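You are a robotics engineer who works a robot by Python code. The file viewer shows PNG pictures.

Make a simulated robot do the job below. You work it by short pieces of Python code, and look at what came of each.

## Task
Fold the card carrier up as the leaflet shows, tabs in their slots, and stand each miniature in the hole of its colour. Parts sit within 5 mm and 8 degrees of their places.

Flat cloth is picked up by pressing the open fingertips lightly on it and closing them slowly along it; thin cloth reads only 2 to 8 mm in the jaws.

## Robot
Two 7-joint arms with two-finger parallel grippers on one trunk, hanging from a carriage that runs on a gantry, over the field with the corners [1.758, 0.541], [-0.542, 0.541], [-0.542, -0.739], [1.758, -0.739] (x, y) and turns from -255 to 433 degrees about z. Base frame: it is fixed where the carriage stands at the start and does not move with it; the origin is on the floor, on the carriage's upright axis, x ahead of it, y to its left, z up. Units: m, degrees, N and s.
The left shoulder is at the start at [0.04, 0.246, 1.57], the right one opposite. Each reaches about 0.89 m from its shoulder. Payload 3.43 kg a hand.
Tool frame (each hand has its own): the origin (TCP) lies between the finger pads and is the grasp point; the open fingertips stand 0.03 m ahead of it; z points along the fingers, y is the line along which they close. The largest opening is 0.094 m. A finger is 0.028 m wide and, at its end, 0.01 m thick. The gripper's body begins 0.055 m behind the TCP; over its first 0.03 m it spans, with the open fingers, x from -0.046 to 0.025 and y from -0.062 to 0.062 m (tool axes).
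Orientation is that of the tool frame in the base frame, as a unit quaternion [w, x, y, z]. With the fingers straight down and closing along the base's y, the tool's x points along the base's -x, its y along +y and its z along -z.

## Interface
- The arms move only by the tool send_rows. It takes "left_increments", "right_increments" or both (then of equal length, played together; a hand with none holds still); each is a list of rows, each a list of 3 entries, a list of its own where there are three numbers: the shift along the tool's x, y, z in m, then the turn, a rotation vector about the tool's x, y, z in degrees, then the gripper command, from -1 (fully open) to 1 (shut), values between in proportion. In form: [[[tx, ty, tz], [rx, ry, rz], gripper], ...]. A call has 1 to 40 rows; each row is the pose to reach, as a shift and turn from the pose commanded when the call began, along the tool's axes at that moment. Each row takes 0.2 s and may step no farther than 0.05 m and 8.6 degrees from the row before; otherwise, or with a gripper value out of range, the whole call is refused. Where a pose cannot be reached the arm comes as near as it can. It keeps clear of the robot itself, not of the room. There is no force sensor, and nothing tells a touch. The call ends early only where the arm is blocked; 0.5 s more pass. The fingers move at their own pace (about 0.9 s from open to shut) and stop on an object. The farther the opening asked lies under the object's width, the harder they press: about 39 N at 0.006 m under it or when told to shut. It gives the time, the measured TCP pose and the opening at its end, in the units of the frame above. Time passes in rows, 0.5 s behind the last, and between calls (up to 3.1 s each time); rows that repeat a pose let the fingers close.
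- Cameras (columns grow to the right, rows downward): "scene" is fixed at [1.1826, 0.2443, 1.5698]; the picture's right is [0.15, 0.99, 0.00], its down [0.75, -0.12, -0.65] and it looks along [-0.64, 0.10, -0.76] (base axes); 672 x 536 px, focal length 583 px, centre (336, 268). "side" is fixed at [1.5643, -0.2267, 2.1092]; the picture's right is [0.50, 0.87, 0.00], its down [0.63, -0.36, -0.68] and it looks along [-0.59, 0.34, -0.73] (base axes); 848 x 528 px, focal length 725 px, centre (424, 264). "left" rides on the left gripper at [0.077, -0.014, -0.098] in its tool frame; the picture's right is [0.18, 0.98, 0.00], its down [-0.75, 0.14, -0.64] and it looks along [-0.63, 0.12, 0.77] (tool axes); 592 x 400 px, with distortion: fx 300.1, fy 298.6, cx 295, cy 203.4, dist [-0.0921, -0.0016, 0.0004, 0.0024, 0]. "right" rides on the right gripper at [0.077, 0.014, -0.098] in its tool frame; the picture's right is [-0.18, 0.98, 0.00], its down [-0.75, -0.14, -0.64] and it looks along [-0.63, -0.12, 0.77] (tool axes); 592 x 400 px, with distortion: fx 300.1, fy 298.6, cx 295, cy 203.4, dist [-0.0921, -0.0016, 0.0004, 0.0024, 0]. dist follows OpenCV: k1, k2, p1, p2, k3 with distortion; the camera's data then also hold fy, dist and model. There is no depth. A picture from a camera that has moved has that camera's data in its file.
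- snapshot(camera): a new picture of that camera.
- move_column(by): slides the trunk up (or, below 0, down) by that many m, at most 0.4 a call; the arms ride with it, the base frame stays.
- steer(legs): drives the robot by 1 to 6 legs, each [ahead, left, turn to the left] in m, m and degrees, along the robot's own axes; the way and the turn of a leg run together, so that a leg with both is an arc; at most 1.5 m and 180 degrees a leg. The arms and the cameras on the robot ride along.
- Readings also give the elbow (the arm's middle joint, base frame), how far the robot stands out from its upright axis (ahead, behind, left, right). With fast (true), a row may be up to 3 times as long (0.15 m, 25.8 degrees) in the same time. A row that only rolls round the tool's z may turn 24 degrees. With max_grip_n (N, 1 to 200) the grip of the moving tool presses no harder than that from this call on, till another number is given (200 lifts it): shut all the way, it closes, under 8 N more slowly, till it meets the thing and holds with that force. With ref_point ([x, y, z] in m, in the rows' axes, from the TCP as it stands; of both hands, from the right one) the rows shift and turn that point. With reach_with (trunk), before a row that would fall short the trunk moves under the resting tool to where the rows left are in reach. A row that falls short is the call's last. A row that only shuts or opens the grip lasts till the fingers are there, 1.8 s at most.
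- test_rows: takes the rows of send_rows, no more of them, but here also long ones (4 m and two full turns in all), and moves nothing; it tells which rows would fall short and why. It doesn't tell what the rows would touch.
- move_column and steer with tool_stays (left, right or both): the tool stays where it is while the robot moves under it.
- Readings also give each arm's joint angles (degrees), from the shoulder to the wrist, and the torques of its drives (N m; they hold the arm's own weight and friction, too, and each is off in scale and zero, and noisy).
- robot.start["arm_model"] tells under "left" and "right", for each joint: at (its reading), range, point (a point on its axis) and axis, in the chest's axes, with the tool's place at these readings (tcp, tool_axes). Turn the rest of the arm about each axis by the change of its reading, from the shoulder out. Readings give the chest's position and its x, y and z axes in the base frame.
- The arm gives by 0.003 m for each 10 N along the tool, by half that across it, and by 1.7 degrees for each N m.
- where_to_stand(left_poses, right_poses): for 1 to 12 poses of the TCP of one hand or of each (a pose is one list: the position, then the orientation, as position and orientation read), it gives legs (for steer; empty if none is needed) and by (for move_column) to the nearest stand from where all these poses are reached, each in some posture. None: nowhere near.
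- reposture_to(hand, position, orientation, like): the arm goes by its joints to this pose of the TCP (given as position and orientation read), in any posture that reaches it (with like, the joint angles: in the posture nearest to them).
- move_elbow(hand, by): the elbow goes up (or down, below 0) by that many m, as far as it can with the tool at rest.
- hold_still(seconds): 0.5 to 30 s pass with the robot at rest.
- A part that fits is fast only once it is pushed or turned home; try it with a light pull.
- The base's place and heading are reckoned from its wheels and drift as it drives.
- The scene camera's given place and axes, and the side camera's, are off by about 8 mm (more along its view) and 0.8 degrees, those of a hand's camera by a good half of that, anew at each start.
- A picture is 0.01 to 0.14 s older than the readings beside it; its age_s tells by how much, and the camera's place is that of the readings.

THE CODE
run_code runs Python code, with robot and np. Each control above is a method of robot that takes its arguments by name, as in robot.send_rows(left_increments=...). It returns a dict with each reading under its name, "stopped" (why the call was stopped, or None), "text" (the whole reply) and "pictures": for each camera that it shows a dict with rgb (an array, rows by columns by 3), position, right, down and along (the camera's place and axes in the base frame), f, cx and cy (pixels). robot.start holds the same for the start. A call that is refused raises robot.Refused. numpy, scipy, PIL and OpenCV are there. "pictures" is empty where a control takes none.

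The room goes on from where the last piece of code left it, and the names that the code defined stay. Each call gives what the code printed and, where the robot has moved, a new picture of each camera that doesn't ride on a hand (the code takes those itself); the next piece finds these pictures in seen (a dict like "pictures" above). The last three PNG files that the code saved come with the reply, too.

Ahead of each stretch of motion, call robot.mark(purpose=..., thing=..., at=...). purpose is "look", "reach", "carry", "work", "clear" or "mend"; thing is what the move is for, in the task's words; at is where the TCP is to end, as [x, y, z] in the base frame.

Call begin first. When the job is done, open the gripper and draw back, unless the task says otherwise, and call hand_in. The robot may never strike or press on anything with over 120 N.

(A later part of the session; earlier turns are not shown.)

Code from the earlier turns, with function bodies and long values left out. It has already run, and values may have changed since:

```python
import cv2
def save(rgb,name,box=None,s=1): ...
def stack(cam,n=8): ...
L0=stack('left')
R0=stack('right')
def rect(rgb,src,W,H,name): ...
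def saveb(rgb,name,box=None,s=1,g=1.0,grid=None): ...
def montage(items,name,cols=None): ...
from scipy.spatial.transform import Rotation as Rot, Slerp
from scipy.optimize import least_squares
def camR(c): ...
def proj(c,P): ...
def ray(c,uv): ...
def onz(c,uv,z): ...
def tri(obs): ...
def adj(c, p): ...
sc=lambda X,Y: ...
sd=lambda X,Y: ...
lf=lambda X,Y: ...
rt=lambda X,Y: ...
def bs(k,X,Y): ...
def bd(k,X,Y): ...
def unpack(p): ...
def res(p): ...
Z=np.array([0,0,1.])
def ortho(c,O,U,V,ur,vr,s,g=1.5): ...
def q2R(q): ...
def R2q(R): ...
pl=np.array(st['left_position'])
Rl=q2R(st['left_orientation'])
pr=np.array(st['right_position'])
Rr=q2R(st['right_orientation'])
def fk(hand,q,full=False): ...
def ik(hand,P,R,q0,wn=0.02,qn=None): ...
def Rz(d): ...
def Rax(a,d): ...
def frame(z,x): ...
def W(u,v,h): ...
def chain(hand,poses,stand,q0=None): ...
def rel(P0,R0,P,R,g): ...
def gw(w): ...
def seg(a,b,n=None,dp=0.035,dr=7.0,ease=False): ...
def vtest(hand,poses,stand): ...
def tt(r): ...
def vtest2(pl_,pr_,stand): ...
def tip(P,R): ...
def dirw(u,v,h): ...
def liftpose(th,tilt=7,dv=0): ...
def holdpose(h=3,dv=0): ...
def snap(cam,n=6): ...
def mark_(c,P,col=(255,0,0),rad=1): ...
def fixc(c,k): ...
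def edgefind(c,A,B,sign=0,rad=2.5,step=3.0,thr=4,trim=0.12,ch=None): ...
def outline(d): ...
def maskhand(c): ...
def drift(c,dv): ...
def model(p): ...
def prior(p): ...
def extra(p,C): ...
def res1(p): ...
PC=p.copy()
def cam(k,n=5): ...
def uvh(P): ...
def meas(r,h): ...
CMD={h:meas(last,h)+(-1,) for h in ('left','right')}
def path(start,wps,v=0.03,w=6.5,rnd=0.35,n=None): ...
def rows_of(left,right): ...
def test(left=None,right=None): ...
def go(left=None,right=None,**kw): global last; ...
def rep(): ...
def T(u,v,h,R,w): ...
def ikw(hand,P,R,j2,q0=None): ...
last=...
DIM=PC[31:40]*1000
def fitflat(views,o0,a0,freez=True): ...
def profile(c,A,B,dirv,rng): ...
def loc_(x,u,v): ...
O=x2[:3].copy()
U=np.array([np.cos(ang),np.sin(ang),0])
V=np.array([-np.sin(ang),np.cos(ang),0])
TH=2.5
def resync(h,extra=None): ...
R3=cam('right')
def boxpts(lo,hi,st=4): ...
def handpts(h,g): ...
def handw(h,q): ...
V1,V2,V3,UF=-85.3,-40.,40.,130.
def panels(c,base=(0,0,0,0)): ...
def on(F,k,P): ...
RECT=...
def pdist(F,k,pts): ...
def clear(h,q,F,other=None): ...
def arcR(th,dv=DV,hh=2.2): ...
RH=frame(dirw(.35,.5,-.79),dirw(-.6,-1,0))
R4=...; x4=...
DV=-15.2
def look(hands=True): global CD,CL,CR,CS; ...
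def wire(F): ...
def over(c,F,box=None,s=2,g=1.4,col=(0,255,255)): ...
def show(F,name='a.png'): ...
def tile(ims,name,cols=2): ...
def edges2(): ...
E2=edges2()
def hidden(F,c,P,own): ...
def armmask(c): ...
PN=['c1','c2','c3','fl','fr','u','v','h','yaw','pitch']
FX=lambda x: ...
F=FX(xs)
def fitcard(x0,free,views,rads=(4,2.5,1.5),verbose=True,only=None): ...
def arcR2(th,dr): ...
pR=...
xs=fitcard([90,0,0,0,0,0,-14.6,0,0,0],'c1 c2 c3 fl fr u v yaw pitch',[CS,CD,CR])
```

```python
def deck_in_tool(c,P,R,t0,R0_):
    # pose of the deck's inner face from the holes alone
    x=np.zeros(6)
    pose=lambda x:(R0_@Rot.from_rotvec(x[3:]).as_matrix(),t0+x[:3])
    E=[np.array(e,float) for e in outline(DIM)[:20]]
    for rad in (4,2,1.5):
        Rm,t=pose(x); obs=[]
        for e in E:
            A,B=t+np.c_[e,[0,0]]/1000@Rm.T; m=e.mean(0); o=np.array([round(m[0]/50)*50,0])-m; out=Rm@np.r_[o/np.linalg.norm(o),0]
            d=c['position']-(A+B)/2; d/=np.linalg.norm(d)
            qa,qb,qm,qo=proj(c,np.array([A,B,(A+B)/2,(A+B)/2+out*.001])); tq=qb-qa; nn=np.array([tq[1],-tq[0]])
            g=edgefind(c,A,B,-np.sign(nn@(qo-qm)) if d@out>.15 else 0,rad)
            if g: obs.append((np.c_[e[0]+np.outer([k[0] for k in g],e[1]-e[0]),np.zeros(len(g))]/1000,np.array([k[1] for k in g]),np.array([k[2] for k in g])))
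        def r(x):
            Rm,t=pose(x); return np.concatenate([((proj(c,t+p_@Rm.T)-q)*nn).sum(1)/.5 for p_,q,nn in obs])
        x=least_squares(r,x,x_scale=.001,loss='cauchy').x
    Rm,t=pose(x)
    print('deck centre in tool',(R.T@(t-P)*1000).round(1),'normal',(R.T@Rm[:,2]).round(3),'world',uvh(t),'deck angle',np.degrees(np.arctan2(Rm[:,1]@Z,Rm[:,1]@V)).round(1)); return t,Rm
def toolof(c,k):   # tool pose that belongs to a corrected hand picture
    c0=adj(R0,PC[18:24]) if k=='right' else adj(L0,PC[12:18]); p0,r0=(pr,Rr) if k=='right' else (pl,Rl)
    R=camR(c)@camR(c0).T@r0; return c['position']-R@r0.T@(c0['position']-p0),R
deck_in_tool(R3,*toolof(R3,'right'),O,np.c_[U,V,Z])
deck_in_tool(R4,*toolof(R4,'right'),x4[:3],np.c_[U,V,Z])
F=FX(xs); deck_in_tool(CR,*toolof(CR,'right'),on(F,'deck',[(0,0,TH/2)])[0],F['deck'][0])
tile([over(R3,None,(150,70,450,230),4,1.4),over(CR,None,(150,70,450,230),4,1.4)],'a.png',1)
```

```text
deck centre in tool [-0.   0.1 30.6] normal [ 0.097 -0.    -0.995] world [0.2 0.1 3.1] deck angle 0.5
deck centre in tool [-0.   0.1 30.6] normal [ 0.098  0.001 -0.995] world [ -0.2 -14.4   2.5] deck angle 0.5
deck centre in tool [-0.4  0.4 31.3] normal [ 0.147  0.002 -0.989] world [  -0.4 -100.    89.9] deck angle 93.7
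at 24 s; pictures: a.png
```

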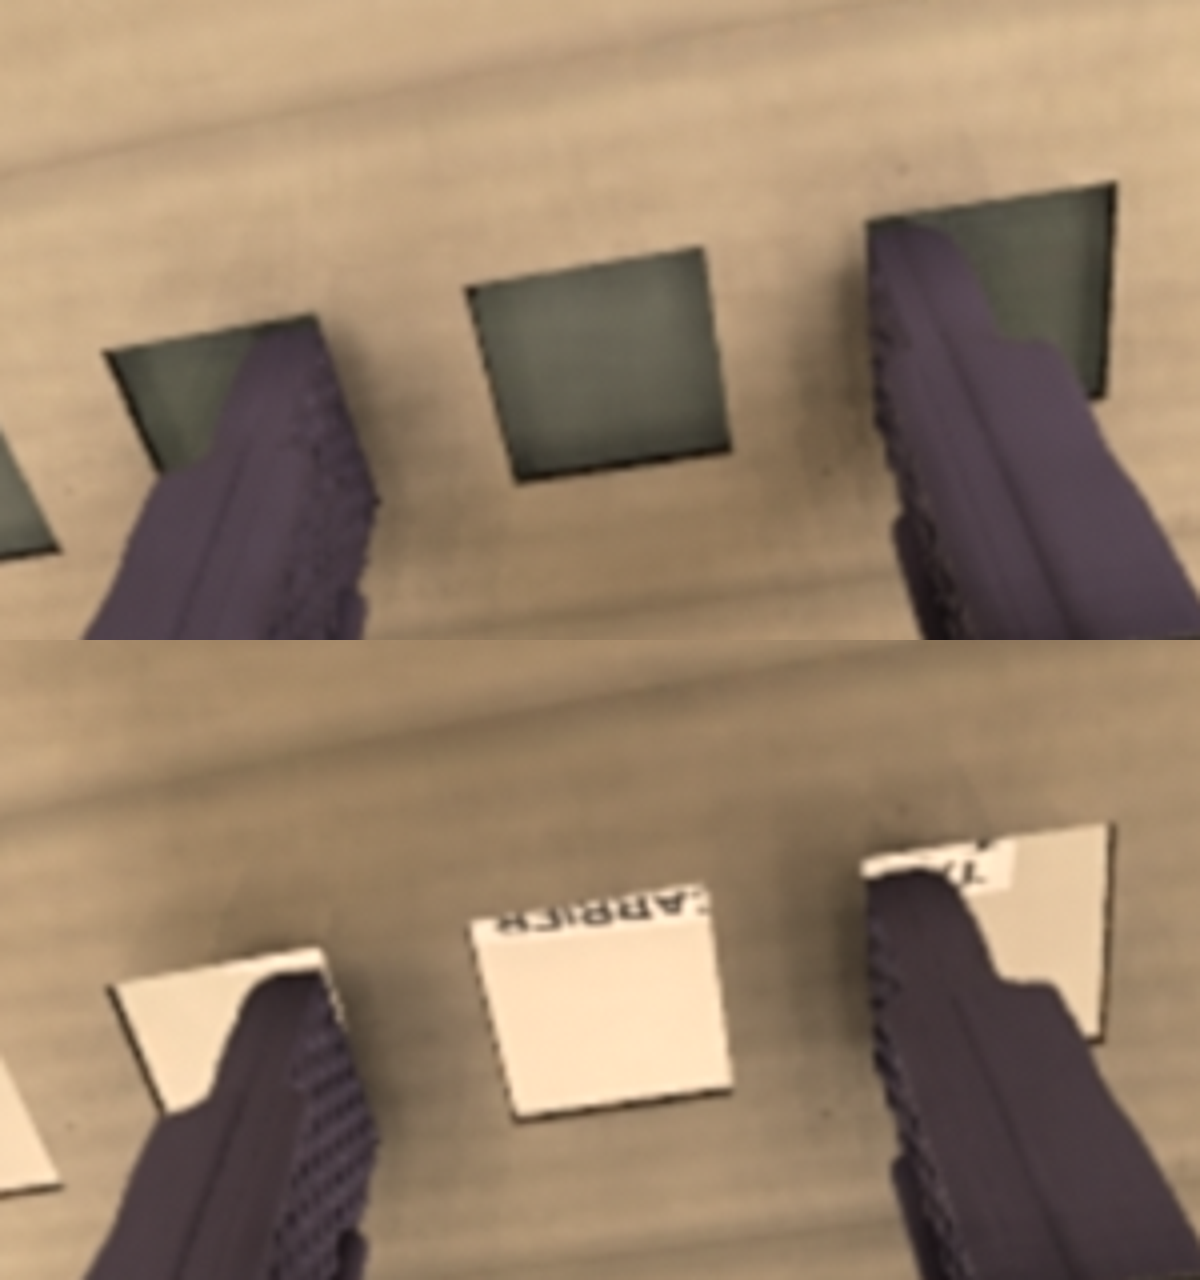

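```python
def tippts():
    P=[]
    for x in (-13.5,13.5):
        for s in (-1,1):
            for a in np.linspace(0,np.pi/2,6): P.append((x,s*(5.5+4.5*np.cos(a)),26.3+4.5*np.sin(a)))
            P.append((x,s*10,10))
    return np.array(P)/1000
TP=tippts()
def pushpose(F,k,pt,R,gap=0,g=1):
    """closed fingertip touches the outer face of panel k at flat point pt"""
    Rk,t=F[k]; n=Rk[:,2]; c=on(F,k,[(pt[0],pt[1],-TH/2-gap)])[0]
    w=TP@R.T; d=w@n; wt=np.exp((d-d.max())/0.002); ref=(w*wt[:,None]).sum(0)/wt.sum(); ref=ref+n*(d.max()-ref@n)
    return (c-ref,R,g)
def st_(x,**kw):
    y=np.array(x,float)
    for k,v in kw.items(): y[PN.index(k)]=v
    return y
def RF(phi): return Rax(U,-np.interp(phi,[0,110],[8,24]))@frame(dirw(.55,0,-.83),-V)
def frontpose(phi,gap=0,u=-35,r=34): return pushpose(FX(st_(xs,c3=phi)),'front',(u,V3+r),RF(phi),gap)
a0=frontpose(4,6); print(uvh(a0[0]+a0[1][:,2]*.03))
pL1=path(CMD['left'],[T(-125,-170,50,RH,0),T(-185,-160,140,RF(0),0),T(-165,-85,178,RF(0),0),T(-75,-76,176,RF(0),0),a0],v=0.03)
pL2=[frontpose(f_) for f_ in (4,12,22,33,44,55,66,76,84,90,93,94)]
print(len(pL1),test(pL1+pL2+[frontpose(100),frontpose(110)],None))
for q in pL1[::2]: print(uvh(q[0]+q[1][:,2]*.03),clear('left',q,FX(xs),('right',CMD['right'])))
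for f_ in (22,55,94,110): q=frontpose(f_); print(f_,uvh(q[0]+q[1][:,2]*.03),clear('left',q,FX(st_(xs,c3=f_)),('right',CMD['right'])),ikw('left',q[0],q[1],10))
```

```text
[-30.7 -81.8 163.6]
20 every row is in reach
[-108.7 -148.7   15.3] {'base': (2.4, 67.1), 'table': 6.2, 'hand': 31.8}
[-127.4 -167.5   51.9] {'table': 42.8, 'hand': 52.7}
[-141.8 -167.3   72.3] {'table': 63.7, 'hand': 80.8}
[-155.3 -165.2   91.8] {'table': 84.2, 'hand': 95.2}
[-168.4 -163.1  112.3] {'table': 106.1, 'hand': 108.3}
[-180.2 -158.8  133.8] {'table': 127.5, 'hand': 122.0}
[-175.4 -124.1  158.2] {'table': 150.8, 'hand': 132.5}
[-149.2  -86.3  176.1] {'front': (14.0, 93.1), 'table': 168.7, 'hand': 127.5}
[-94.  -78.3 176. ] {'front': (9.9, 66.0), 'table': 168.5, 'hand': 92.9}
[-39.9 -80.6 166.2] {'front': (6.7, 35.1), 'table': 158.6, 'hand': 62.8}
22 [-28.8 -97.9 162.1] {'front': (-1.0, 34.8), 'table': 154.0, 'hand': 55.5} (array([   9.,  -18.,  -23.,   91.,   63., -115.,  -34.]), 0.9, array([-197., -385.,  301.]), array([ -98., -122.,  348.]), array([-150.,  -63.,  342.]))
55 [ -28.1 -113.7  150.1] {'deck': (11.3, 56.5), 'front': (-1.2, 42.0), 'table': 140.9, 'hand': 40.2} (array([   6.,  -20.,  -19.,   90.,   54., -115.,  -27.]), 1.1, array([-186., -398.,  302.]), array([-103., -127.,  334.]), array([-149.,  -64.,  327.]))
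94 [ -28.2 -145.1  136.7] {'front': (-1.2, 35.1), 'table': 126.4, 'hand': 21.8} (array([   1.,  -23.,  -15.,   92.,   40., -115.,  -17.]), 1.7, array([-171., -426.,  302.]), array([-113., -147.,  317.]), array([-149.,  -79.,  307.]))
110 [ -28.5 -143.2  127.6] {'deck': (22.5, 25.4), 'front': (-1.1, 24.3), 'table': 116.9, 'hand': 12.5} (array([   2.,  -23.,  -13.,   89.,   41., -115.,  -18.]), 2.8, array([-171., -417.,  304.]), array([-112., -139.,  308.]), array([-149.,  -71.,  296.]))
at 24 s; pictures: scene, side
```

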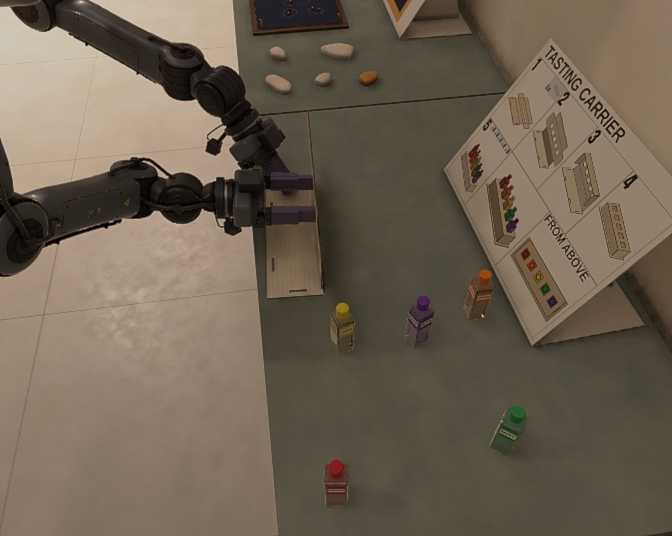

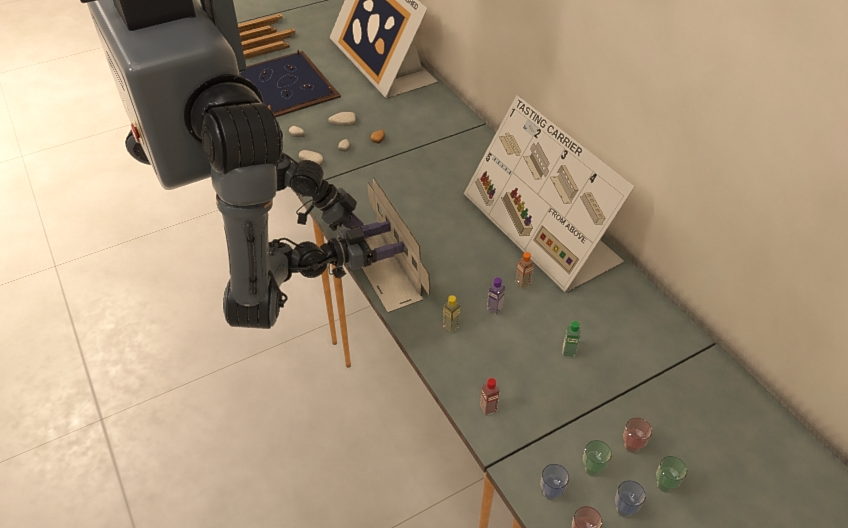

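```python
def RF(phi): return Rax(U,np.interp(phi,[0,30,110],[0,3,26]))@frame(dirw(.55,0,-.83),-V)
a0=frontpose(4,6)
pL1=path(CMD['left'],[T(-125,-170,50,RH,0),T(-185,-160,140,RF(0),0),T(-165,-85,180,RF(0),0),T(-75,-76,176,RF(0),0),a0],v=0.032)
pL2=[frontpose(f_) for f_ in (4,12,22,33,44,55,66,76,84,90,93,94)]
tx=test(pL1+pL2+[frontpose(100),frontpose(110)],None); print(tx)
for f_ in (4,22,55,94,110): q=frontpose(f_); print(f_,uvh(q[0]+q[1][:,2]*.03),clear('left',q,FX(st_(xs,c3=f_)),('right',CMD['right'])))
print(min(min(min(v) for k,v in clear('left',q,FX(xs)).items() if k in RECT and k!='base') if any(k in RECT and k!='base' for k in clear('left',q,FX(xs))) else 99 for q in pL1))
if 'every' in tx:
    robot.mark(purpose='reach',thing='card carrier front wall',at=list(a0[0]))
    if go(pL1,None):
        look(); xs=fitcard(xs,'c1 c2 c3 fl fr u v yaw pitch',[CS,CD,CR]); show(FX(xs))
        deck_in_tool(CR,*toolof(CR,'right'),on(FX(xs),'deck',[(0,0,TH/2)])[0],FX(xs)['deck'][0])
```

```text
every row is in reach
4 [-32.1 -88.1 162.9] {'front': (-0.6, 28.2), 'table': 157.2, 'hand': 56.5}
22 [-29.8 -98.3 164.5] {'front': (-0.9, 32.5), 'table': 158.4, 'hand': 55.8}
55 [ -28.4 -114.6  155.8] {'deck': (22.6, 69.2), 'front': (-1.1, 36.8), 'table': 147.9, 'hand': 43.9}
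94 [ -28.1 -123.4  136.6] {'deck': (10.0, 55.6), 'front': (-1.2, 42.4), 'table': 126.3, 'hand': 21.7}
110 [ -28.1 -128.4  125.6] {'deck': (12.3, 49.4), 'front': (-1.1, 45.2), 'table': 114.5, 'hand': 9.5}
5.4
left tip [-31.6 -81.1 164.9] err [0.6 1.  1.4] [0.1 0.2 0.1] w 0.0001 q [41.9, 22.9, -60.8, 95.1, -68.8, -21.9, 133.6] tq [17.46, -1.2, 8.99, 5.1, 0.9, 0.51, 0.08]
right tip [  -2.2 -101.8   88.7] err [-2.4 -0.3  0.9] [ 0.3 -0.2  0.2] w 0.068 q [-11.5, 9.6, -60.3, 78.7, 66.1, 11.0, 20.4] tq [0.68, -3.6, -0.85, 5.94, 0.85, 0.52, 0.11]
{'c1': (83.1, 0.4), 'c2': (7.2, 0.6), 'c3': (3.0, 0.6), 'fl': (-0.7, 0.9), 'fr': (0.3, 0.3), 'u': (-1.4, 0.1), 'v': (-16.7, 0.2), 'yaw': (0.4, 0.1), 'pitch': (1.6, 0.1)} {'base': 55, 'back': 38, 'front': 50, 'deck': 257, 'fl': 35, 'fr': 78} cost/pt 0.21
deck centre in tool [-0.4  0.4 31.3] normal [ 0.149  0.002 -0.989] world [  -2.1 -100.4   89. ] deck angle 93.8
at 28 s; pictures: scene, side, a.png
```

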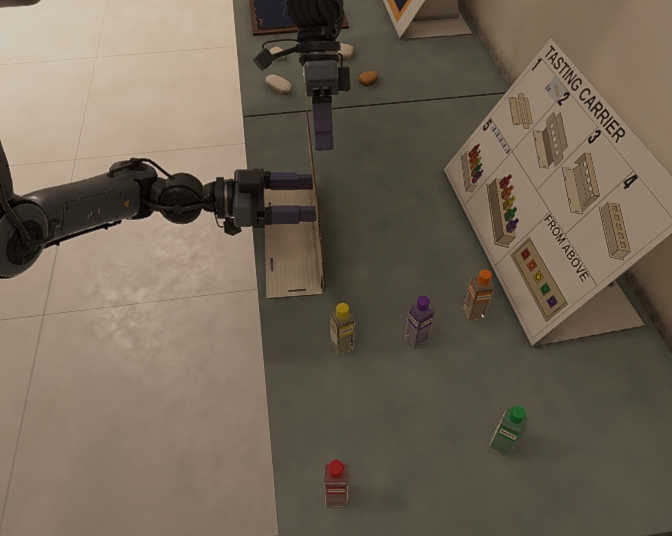

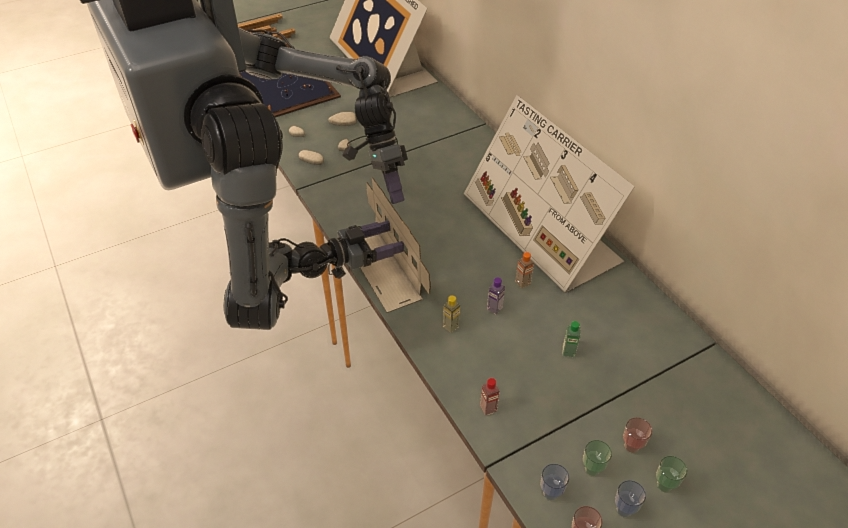

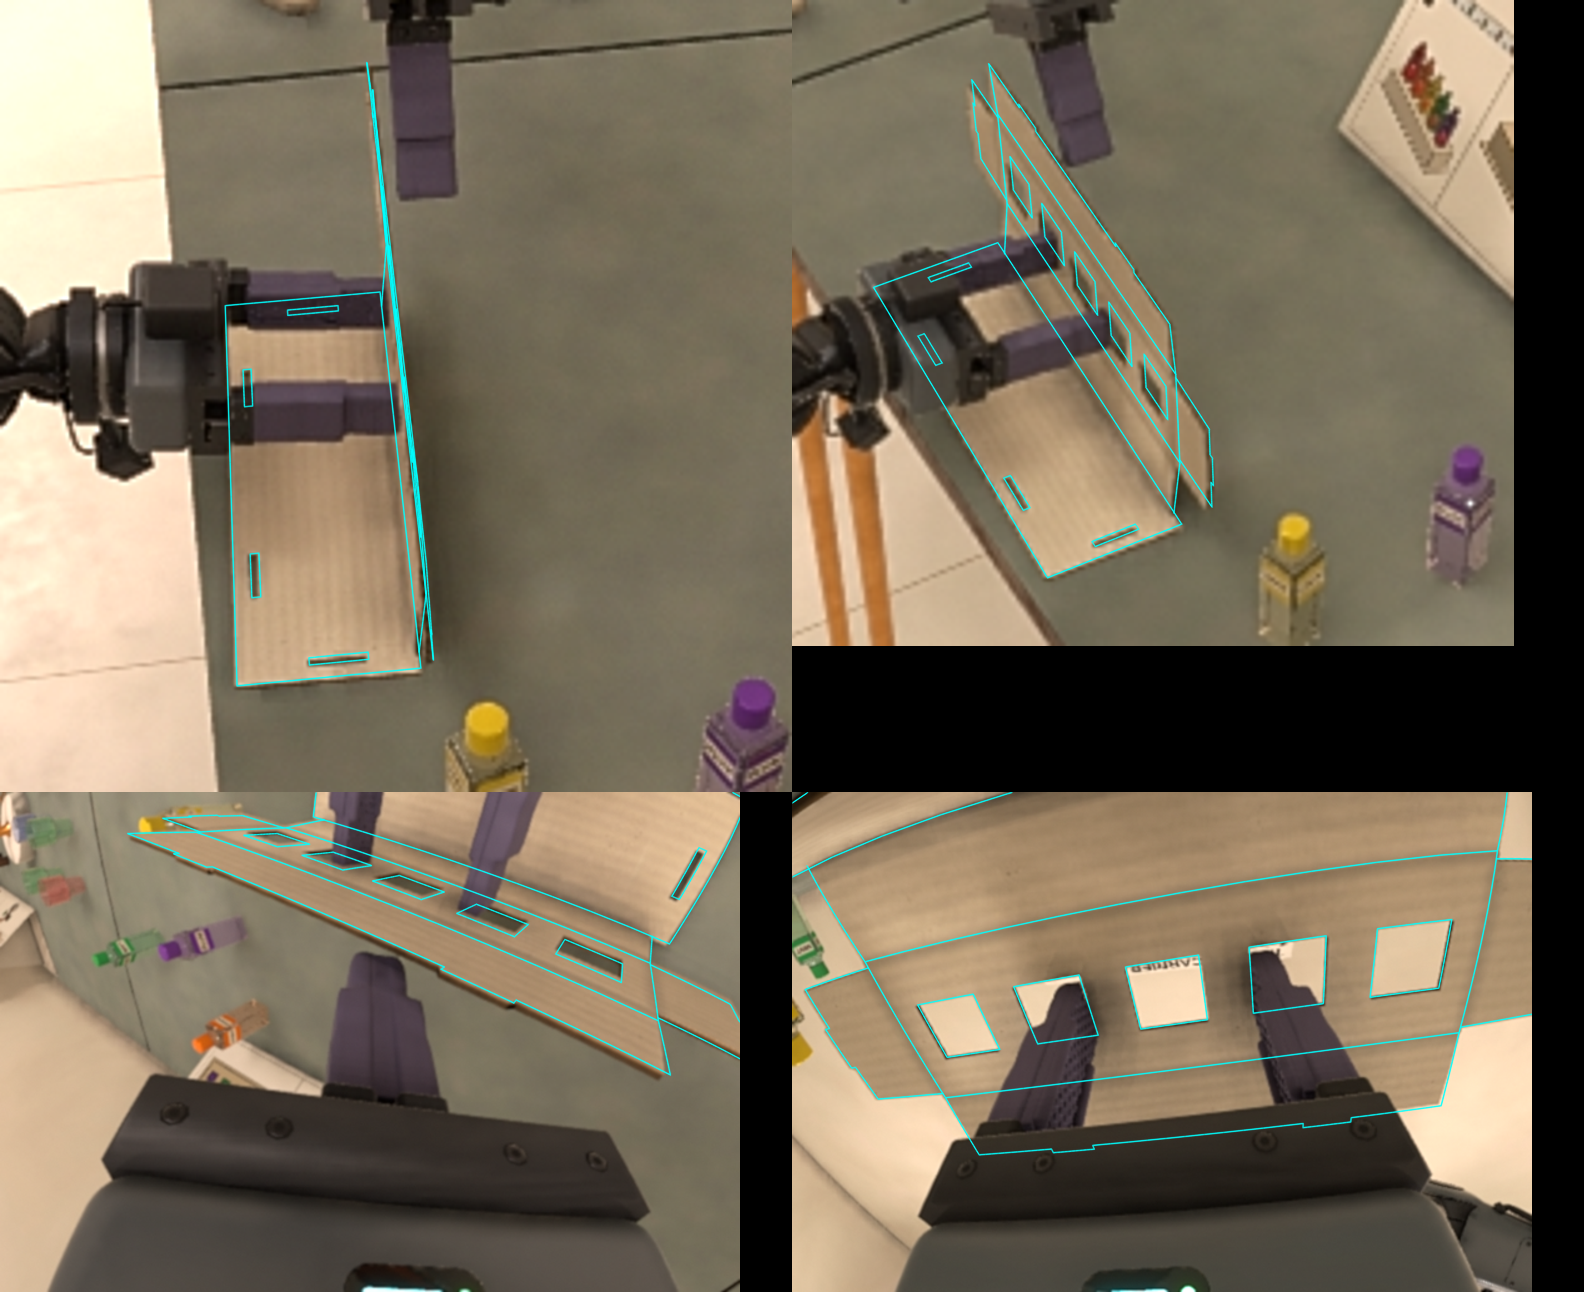

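```python
pL2=[frontpose(f_) for f_ in (4,12,22,33,44,55,66,76,84,90,93,94)]
robot.mark(purpose='work',thing='card carrier front wall',at=list(pL2[-1][0]))
go(pL2,None); look()
x_h=fitcard(st_(xs,c3=92),'c1 c2 c3 fl fr u v yaw pitch',[CS,CD,CR]); show(FX(x_h))
deck_in_tool(CR,*toolof(CR,'right'),on(FX(x_h),'deck',[(0,0,TH/2)])[0],FX(x_h)['deck'][0]);
```

```text
left tip [ -28.9 -122.7  137.6] err [0.6 1.3 1.8] [ 0.3 -0.2  0. ] w 0.0001 q [28.0, 32.3, -67.8, 111.6, -36.8, -40.6, 107.8] tq [10.8, 2.25, 5.85, 5.48, 0.31, -0.09, 0.09]
right tip [  -2.2 -102.8   87.3] err [-2.4 -1.3 -0.5] [ 0.3 -0.1  0.3] w 0.0681 q [-11.6, 9.6, -60.3, 78.5, 66.0, 11.1, 20.7] tq [3.79, -3.23, 0.93, 7.27, 1.63, 1.12, 0.0]
{'c1': (78.2, 0.5), 'c2': (17.4, 0.6), 'c3': (82.6, 0.3), 'fl': (-3.0, 1.1), 'fr': (0.8, 0.3), 'u': (-1.3, 0.2), 'v': (-16.4, 0.2), 'yaw': (0.8, 0.1), 'pitch': (2.1, 0.1)} {'base': 54, 'back': 40, 'front': 77, 'deck': 211, 'fr': 77, 'fl': 23} cost/pt 0.22
deck centre in tool [-0.5  0.4 32.1] normal [ 0.288  0.002 -0.958] world [  -2.8 -101.    88.8] deck angle 102.0
at 31 s; pictures: scene, side, a.png
```

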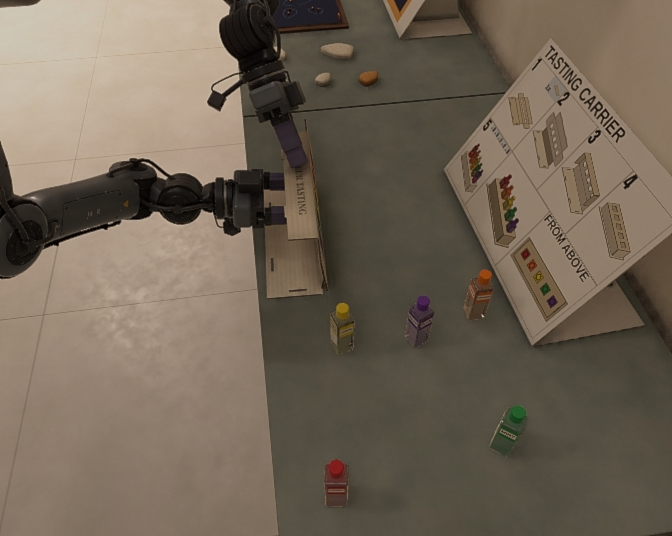

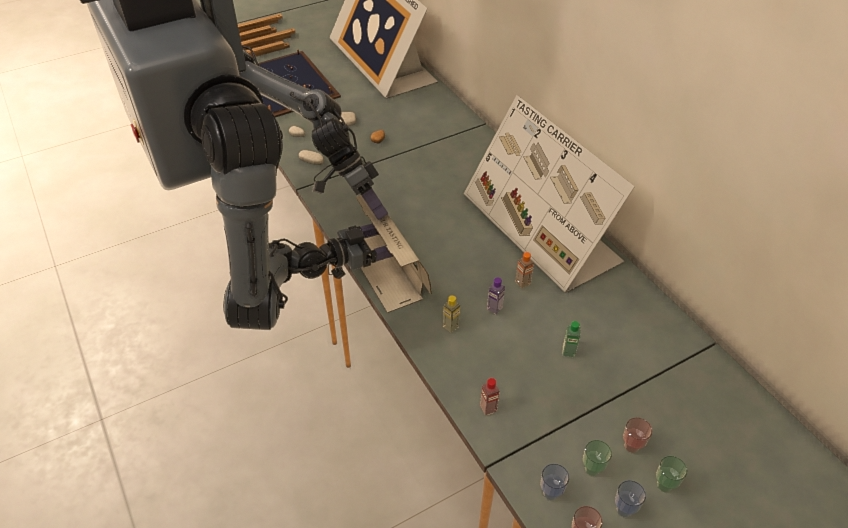

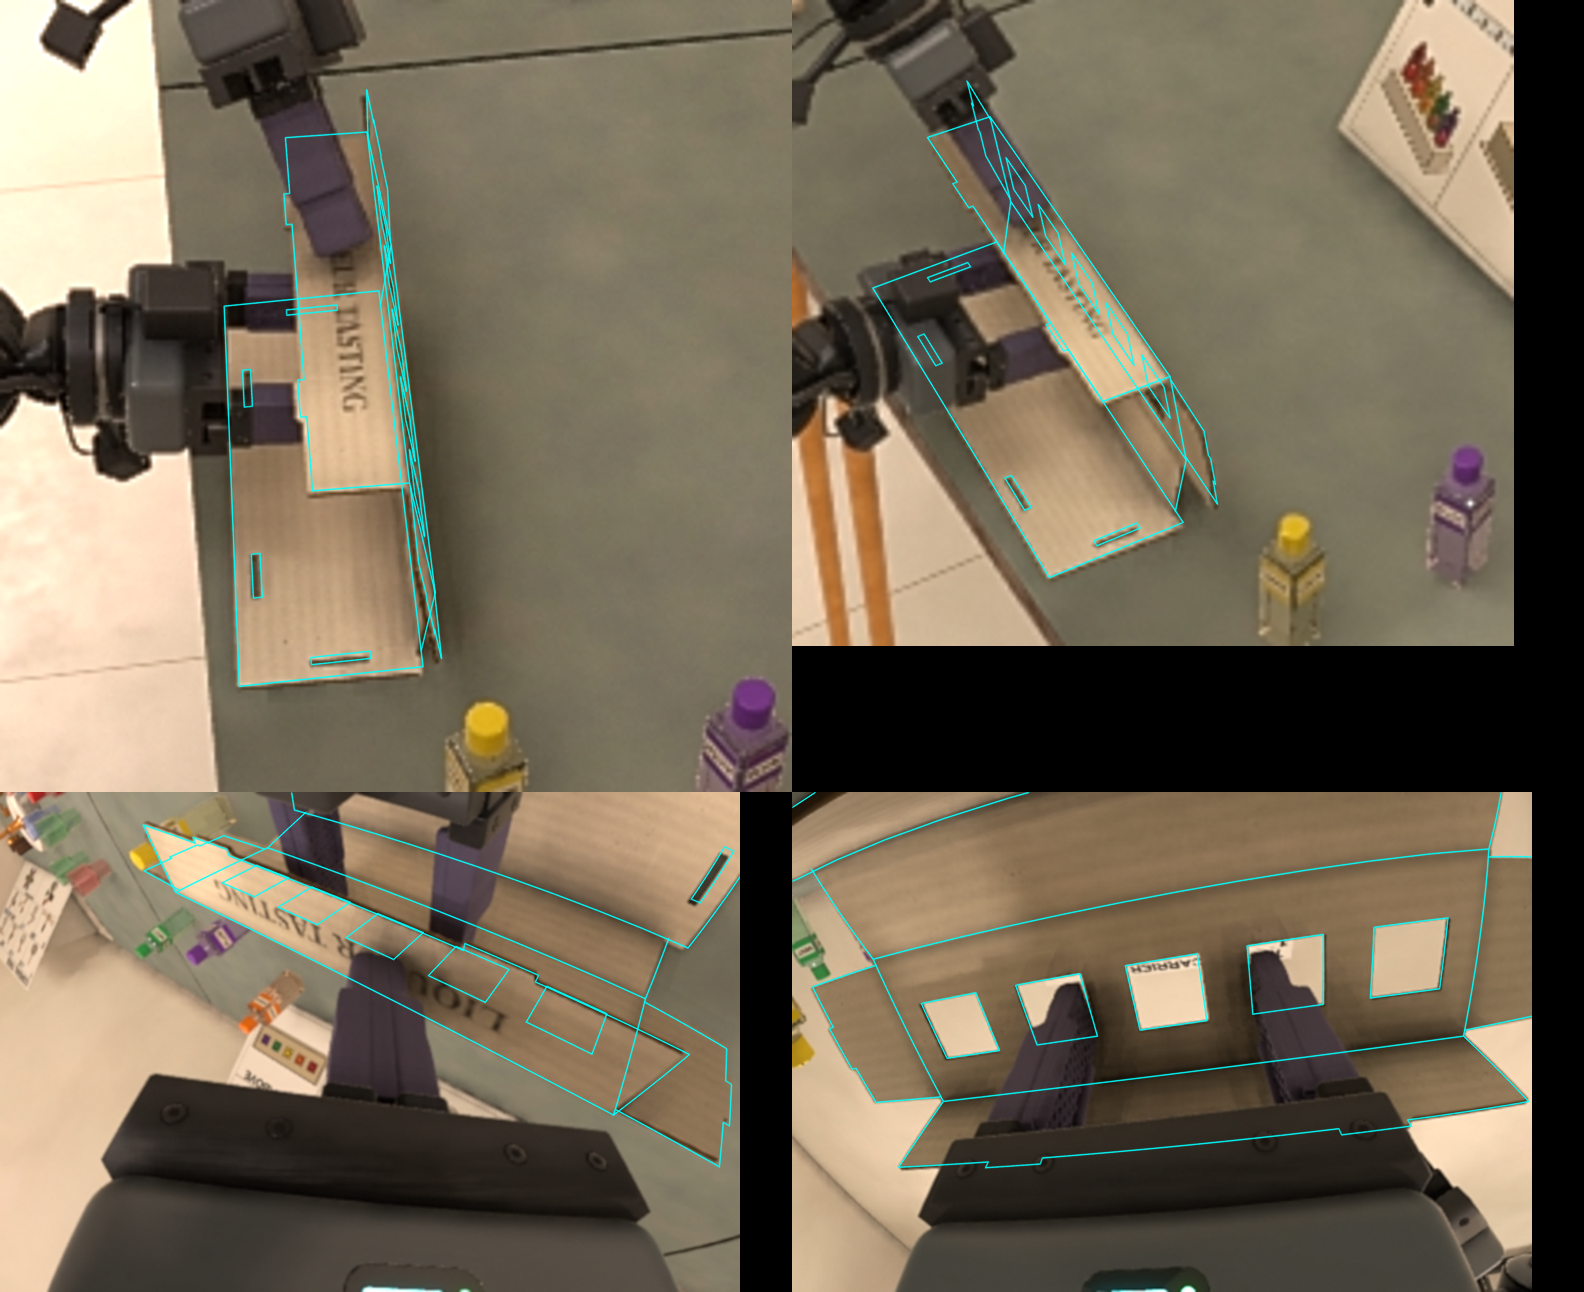

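```python
xs=x_h.copy(); dk=xs[0]+xs[1]+xs[9]
def frontpose2(phi,gap=0,r=31,back=0):
    P,R,g=pushpose(FX(st_(xs,c3=phi)),'front',(-35,V3+r),RF(min(phi+dk-90,112)),gap); return (P+V*back/1000,R,g)
for f_ in (83,92,103): q=frontpose2(f_); print(f_,uvh(q[0]+q[1][:,2]*.03),clear('left',q,FX(st_(xs,c3=f_)),('right',CMD['right'])))
pL=[frontpose2(f_,back=b) for f_,b in ((87,.5),(93,1),(99,2),(102,2.5),(103,2.5))]
tx=test(pL,None); print(tx)
if 'every' in tx:
    robot.mark(purpose='work',thing='card carrier front wall',at=list(pL[-1][0]))
    go(pL,None); look()
    x_h=fitcard(st_(xs,c3=101),'c1 c2 c3 fl fr u v yaw pitch',[CS,CD,CR])
    deck_in_tool(CR,*toolof(CR,'right'),on(FX(x_h),'deck',[(0,0,TH/2)])[0],FX(x_h)['deck'][0]); show(FX(x_h))
```

```text
83 [ -29.6 -125.4  138.3] {'deck': (10.3, 56.4), 'front': (-1.2, 40.2), 'table': 128.2, 'hand': 23.4}
92 [ -29.5 -126.5  133.8] {'deck': (7.5, 53.3), 'front': (-1.2, 41.9), 'table': 123.2, 'hand': 18.4}
103 [ -29.5 -130.3  126.6] {'deck': (8.6, 49.2), 'front': (-1.1, 44.2), 'table': 115.4, 'hand': 10.3}
every row is in reach
left tip [ -29.1 -127.   129.9] err [0.5 0.8 3.3] [ 0.  -0.   0.1] w 0.0001 q [25.7, 33.6, -70.7, 112.3, -26.3, -41.9, 98.3] tq [9.62, 0.76, 5.24, 5.9, 0.37, 0.36, 0.11]
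right tip [  -2.1 -102.7   87.3] err [-2.2 -1.2 -0.5] [ 0.3 -0.1  0.3] w 0.0681 q [-11.6, 9.6, -60.3, 78.6, 66.0, 11.0, 20.7] tq [3.46, -3.23, 0.23, 7.54, 1.28, 1.06, -0.11]
{'c1': (78.4, 0.5), 'c2': (17.6, 0.6), 'c3': (100.0, 0.2), 'fl': (-2.7, 1.1), 'fr': (0.6, 0.3), 'u': (-1.3, 0.1), 'v': (-15.9, 0.2), 'yaw': (0.7, 0.1), 'pitch': (2.1, 0.1)} {'base': 51, 'back': 40, 'front': 89, 'deck': 206, 'fl': 24, 'fr': 75} cost/pt 0.21
deck centre in tool [-0.5  0.4 32.1] normal [ 0.29   0.002 -0.957] world [  -2.5 -100.8   88.8] deck angle 102.1
at 32 s; pictures: scene, side, a.png
```

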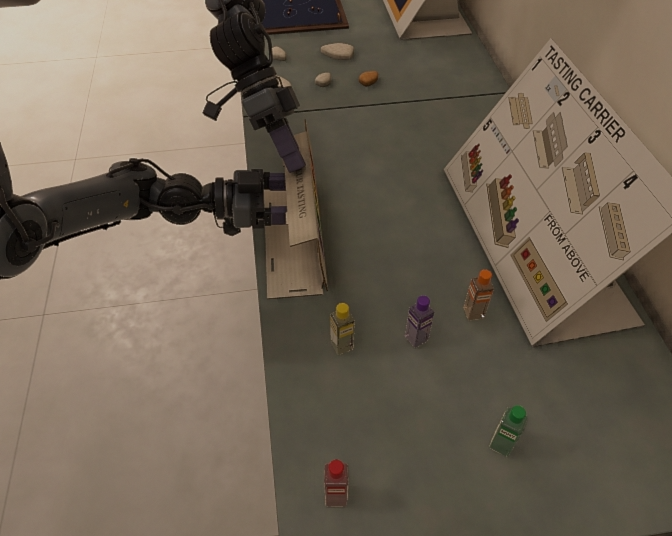

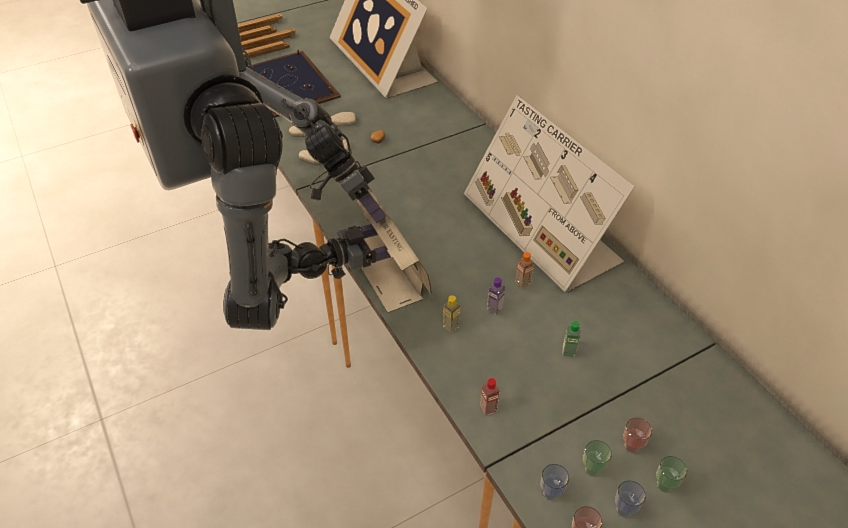

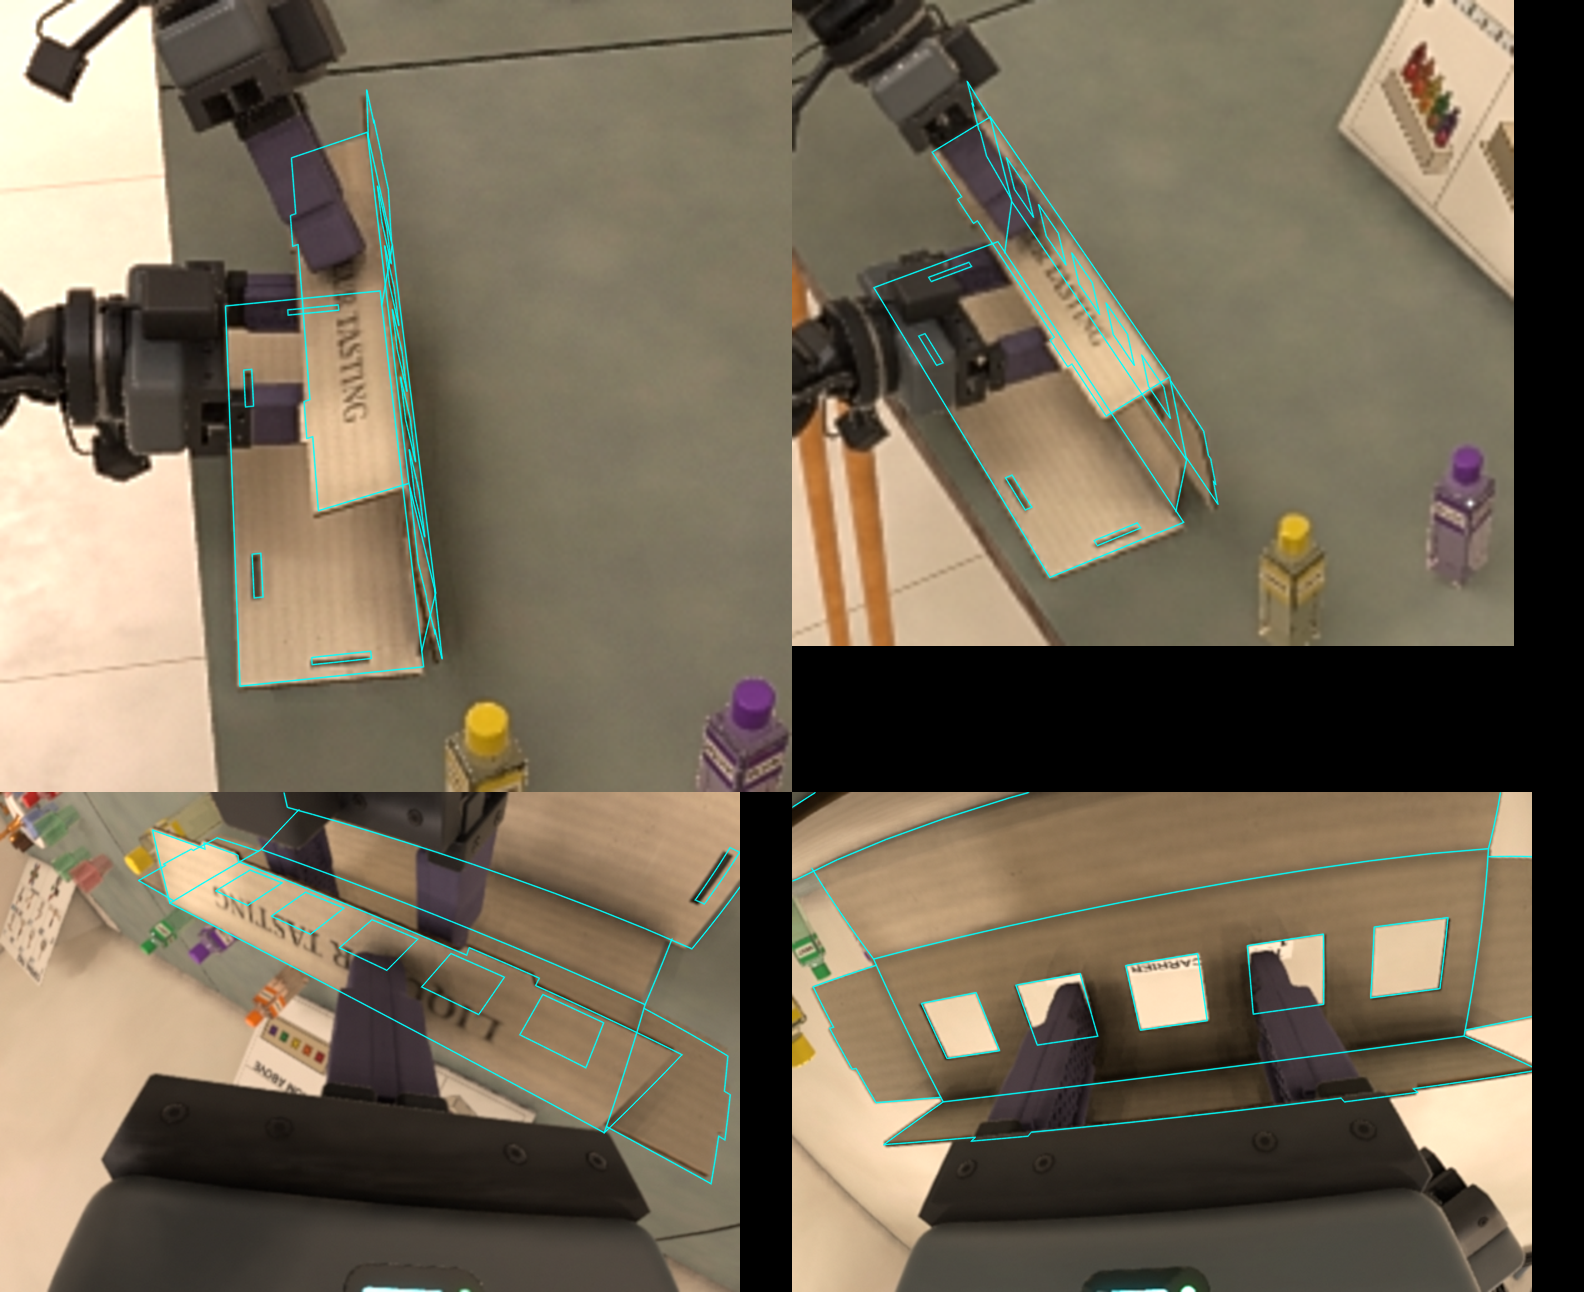

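```python
HIST=[(x_h.copy(),[CS,CD,CR,CL])]
pL=[frontpose2(f_,back=b) for f_,b in ((98,2),(88,1),(77,0),(69,0),(66,0))]
robot.mark(purpose='work',thing='card carrier front wall',at=list(pL[-1][0]))
go(pL,None); look()
xs=fitcard(st_(x_h,c3=82),'c1 c2 c3 fl fr u v yaw pitch',[CS,CD,CR],rads=(6,4,2.5,1.5))
deck_in_tool(CR,*toolof(CR,'right'),on(FX(xs),'deck',[(0,0,TH/2)])[0],FX(xs)['deck'][0]); show(FX(xs))
```

```text
left tip [ -29.1 -123.2  146. ] err [ 0.7 -0.5 -0.2] [-0.1  0.1  0.1] w 0.0001 q [30.7, 29.8, -64.2, 109.8, -50.1, -37.9, 119.0] tq [14.07, 0.12, 7.75, 5.54, 0.92, 0.26, 0.13]
right tip [  -1.9 -101.7   87.6] err [-2.2 -0.2  0. ] [ 0.  -0.1 -0.1] w 0.0681 q [-11.6, 9.6, -60.2, 78.8, 66.0, 10.7, 20.5] tq [1.98, -3.17, -0.56, 7.07, 0.86, 1.02, -0.11]
{'c1': (81.3, 0.4), 'c2': (14.2, 0.5), 'c3': (67.2, 0.6), 'fl': (-1.4, 1.0), 'fr': (0.2, 0.3), 'u': (0.1, 0.1), 'v': (-15.1, 0.2), 'yaw': (0.2, 0.1), 'pitch': (1.3, 0.1)} {'base': 56, 'back': 40, 'front': 68, 'deck': 230, 'fr': 77, 'fl': 24} cost/pt 0.14
deck centre in tool [-0.6  0.4 32.1] normal [ 0.281  0.002 -0.96 ] world [  -0.6 -100.8   87.8] deck angle 101.3
at 34 s; pictures: scene, side, a.png
```

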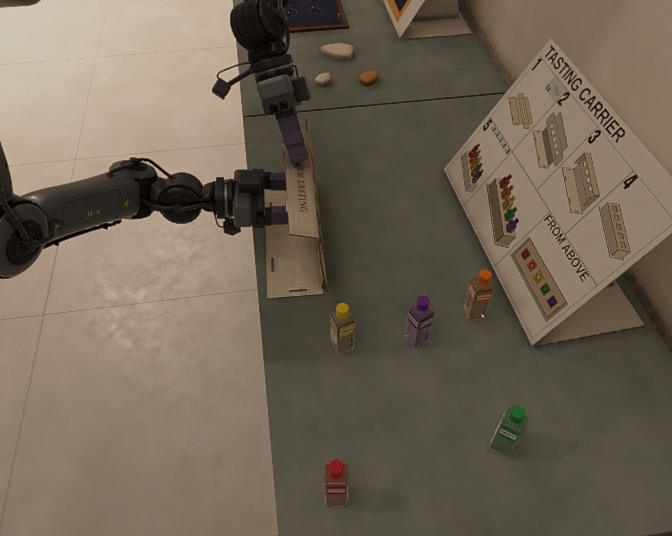

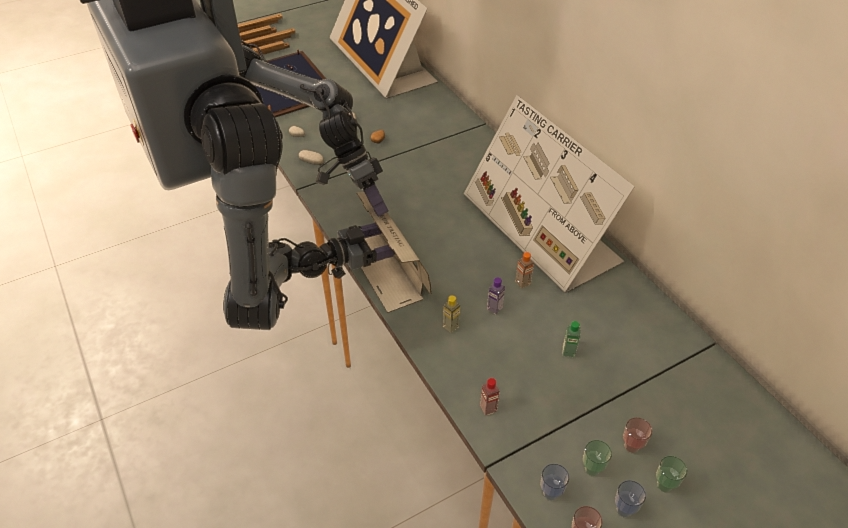

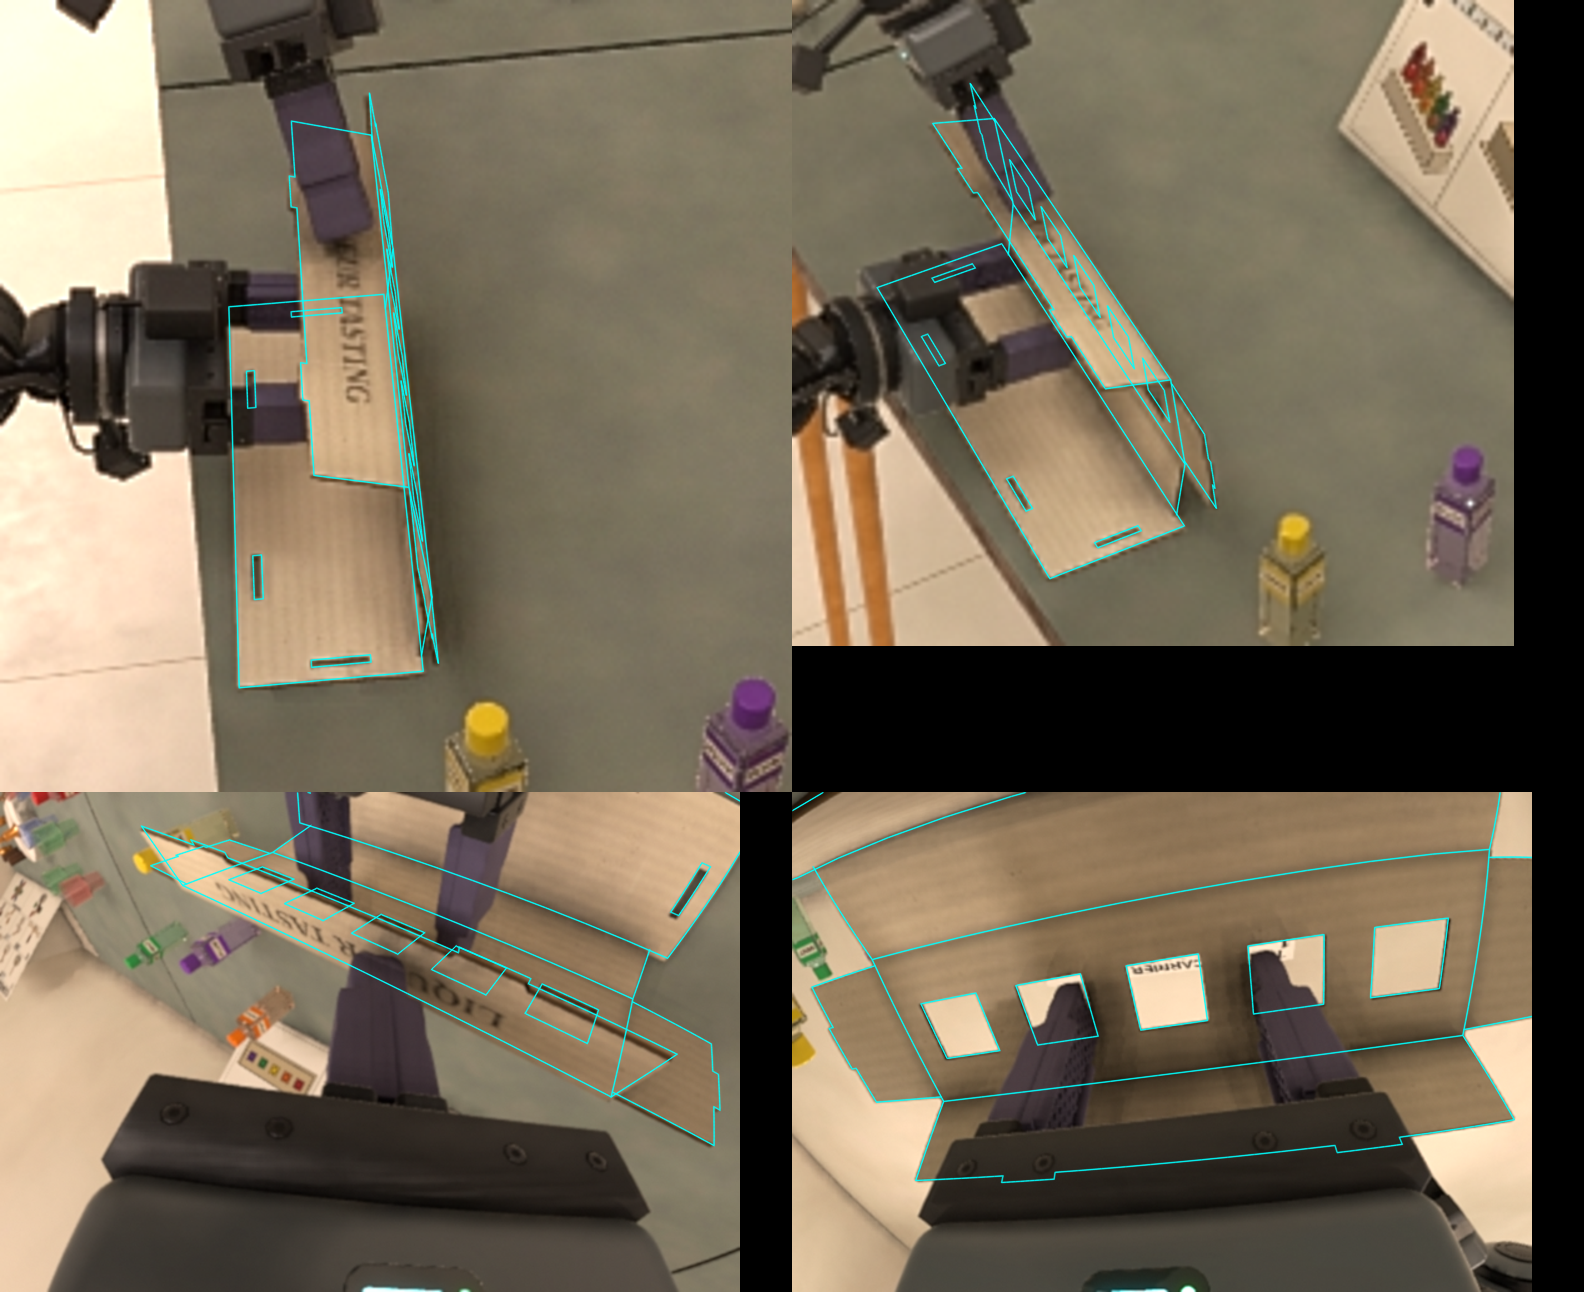

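```python
HIST.append((xs.copy(),[CS,CD,CR,CL]))
pL=[frontpose2(f_) for f_ in (60,50,42,38)]
robot.mark(purpose='work',thing='card carrier front wall',at=list(pL[-1][0]))
go(pL,None); look()
for g0 in (45,60): x_=fitcard(st_(xs,c3=g0),'c1 c2 c3 fl fr u v yaw pitch',[CS,CD,CR],rads=(6,4,2.5,1.5))
show(FX(x_))
```

```text
left tip [ -29.4 -110.8  156. ] err [-0.8  0.8 -0.1] [ 0.1 -0.2  0.1] w 0.0001 q [35.0, 26.4, -61.1, 104.6, -61.6, -31.0, 128.8] tq [16.12, -0.91, 8.01, 5.63, 0.89, 0.4, 0.07]
right tip [  -2.  -101.9   87.8] err [-2.2 -0.4  0.1] [ 0.1 -0.1  0.1] w 0.0681 q [-11.6, 9.6, -60.2, 78.8, 66.1, 10.7, 20.5] tq [2.62, -4.1, -0.57, 6.25, 0.97, 1.12, -0.06]
{'c1': (81.7, 0.4), 'c2': (13.6, 0.5), 'c3': (49.9, 0.7), 'fl': (-2.7, 1.1), 'fr': (0.2, 0.3), 'u': (0.2, 0.1), 'v': (-15.2, 0.2), 'yaw': (0.2, 0.1), 'pitch': (1.3, 0.1)} {'base': 56, 'front': 72, 'back': 40, 'deck': 237, 'fl': 24, 'fr': 78} cost/pt 0.14
{'c1': (81.7, 0.4), 'c2': (13.6, 0.5), 'c3': (49.9, 0.7), 'fl': (-2.7, 1.1), 'fr': (0.2, 0.3), 'u': (0.2, 0.1), 'v': (-15.2, 0.2), 'yaw': (0.2, 0.1), 'pitch': (1.3, 0.1)} {'base': 56, 'front': 72, 'back': 40, 'deck': 237, 'fl': 24, 'fr': 78} cost/pt 0.14
at 35 s; pictures: scene, side, a.png
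```

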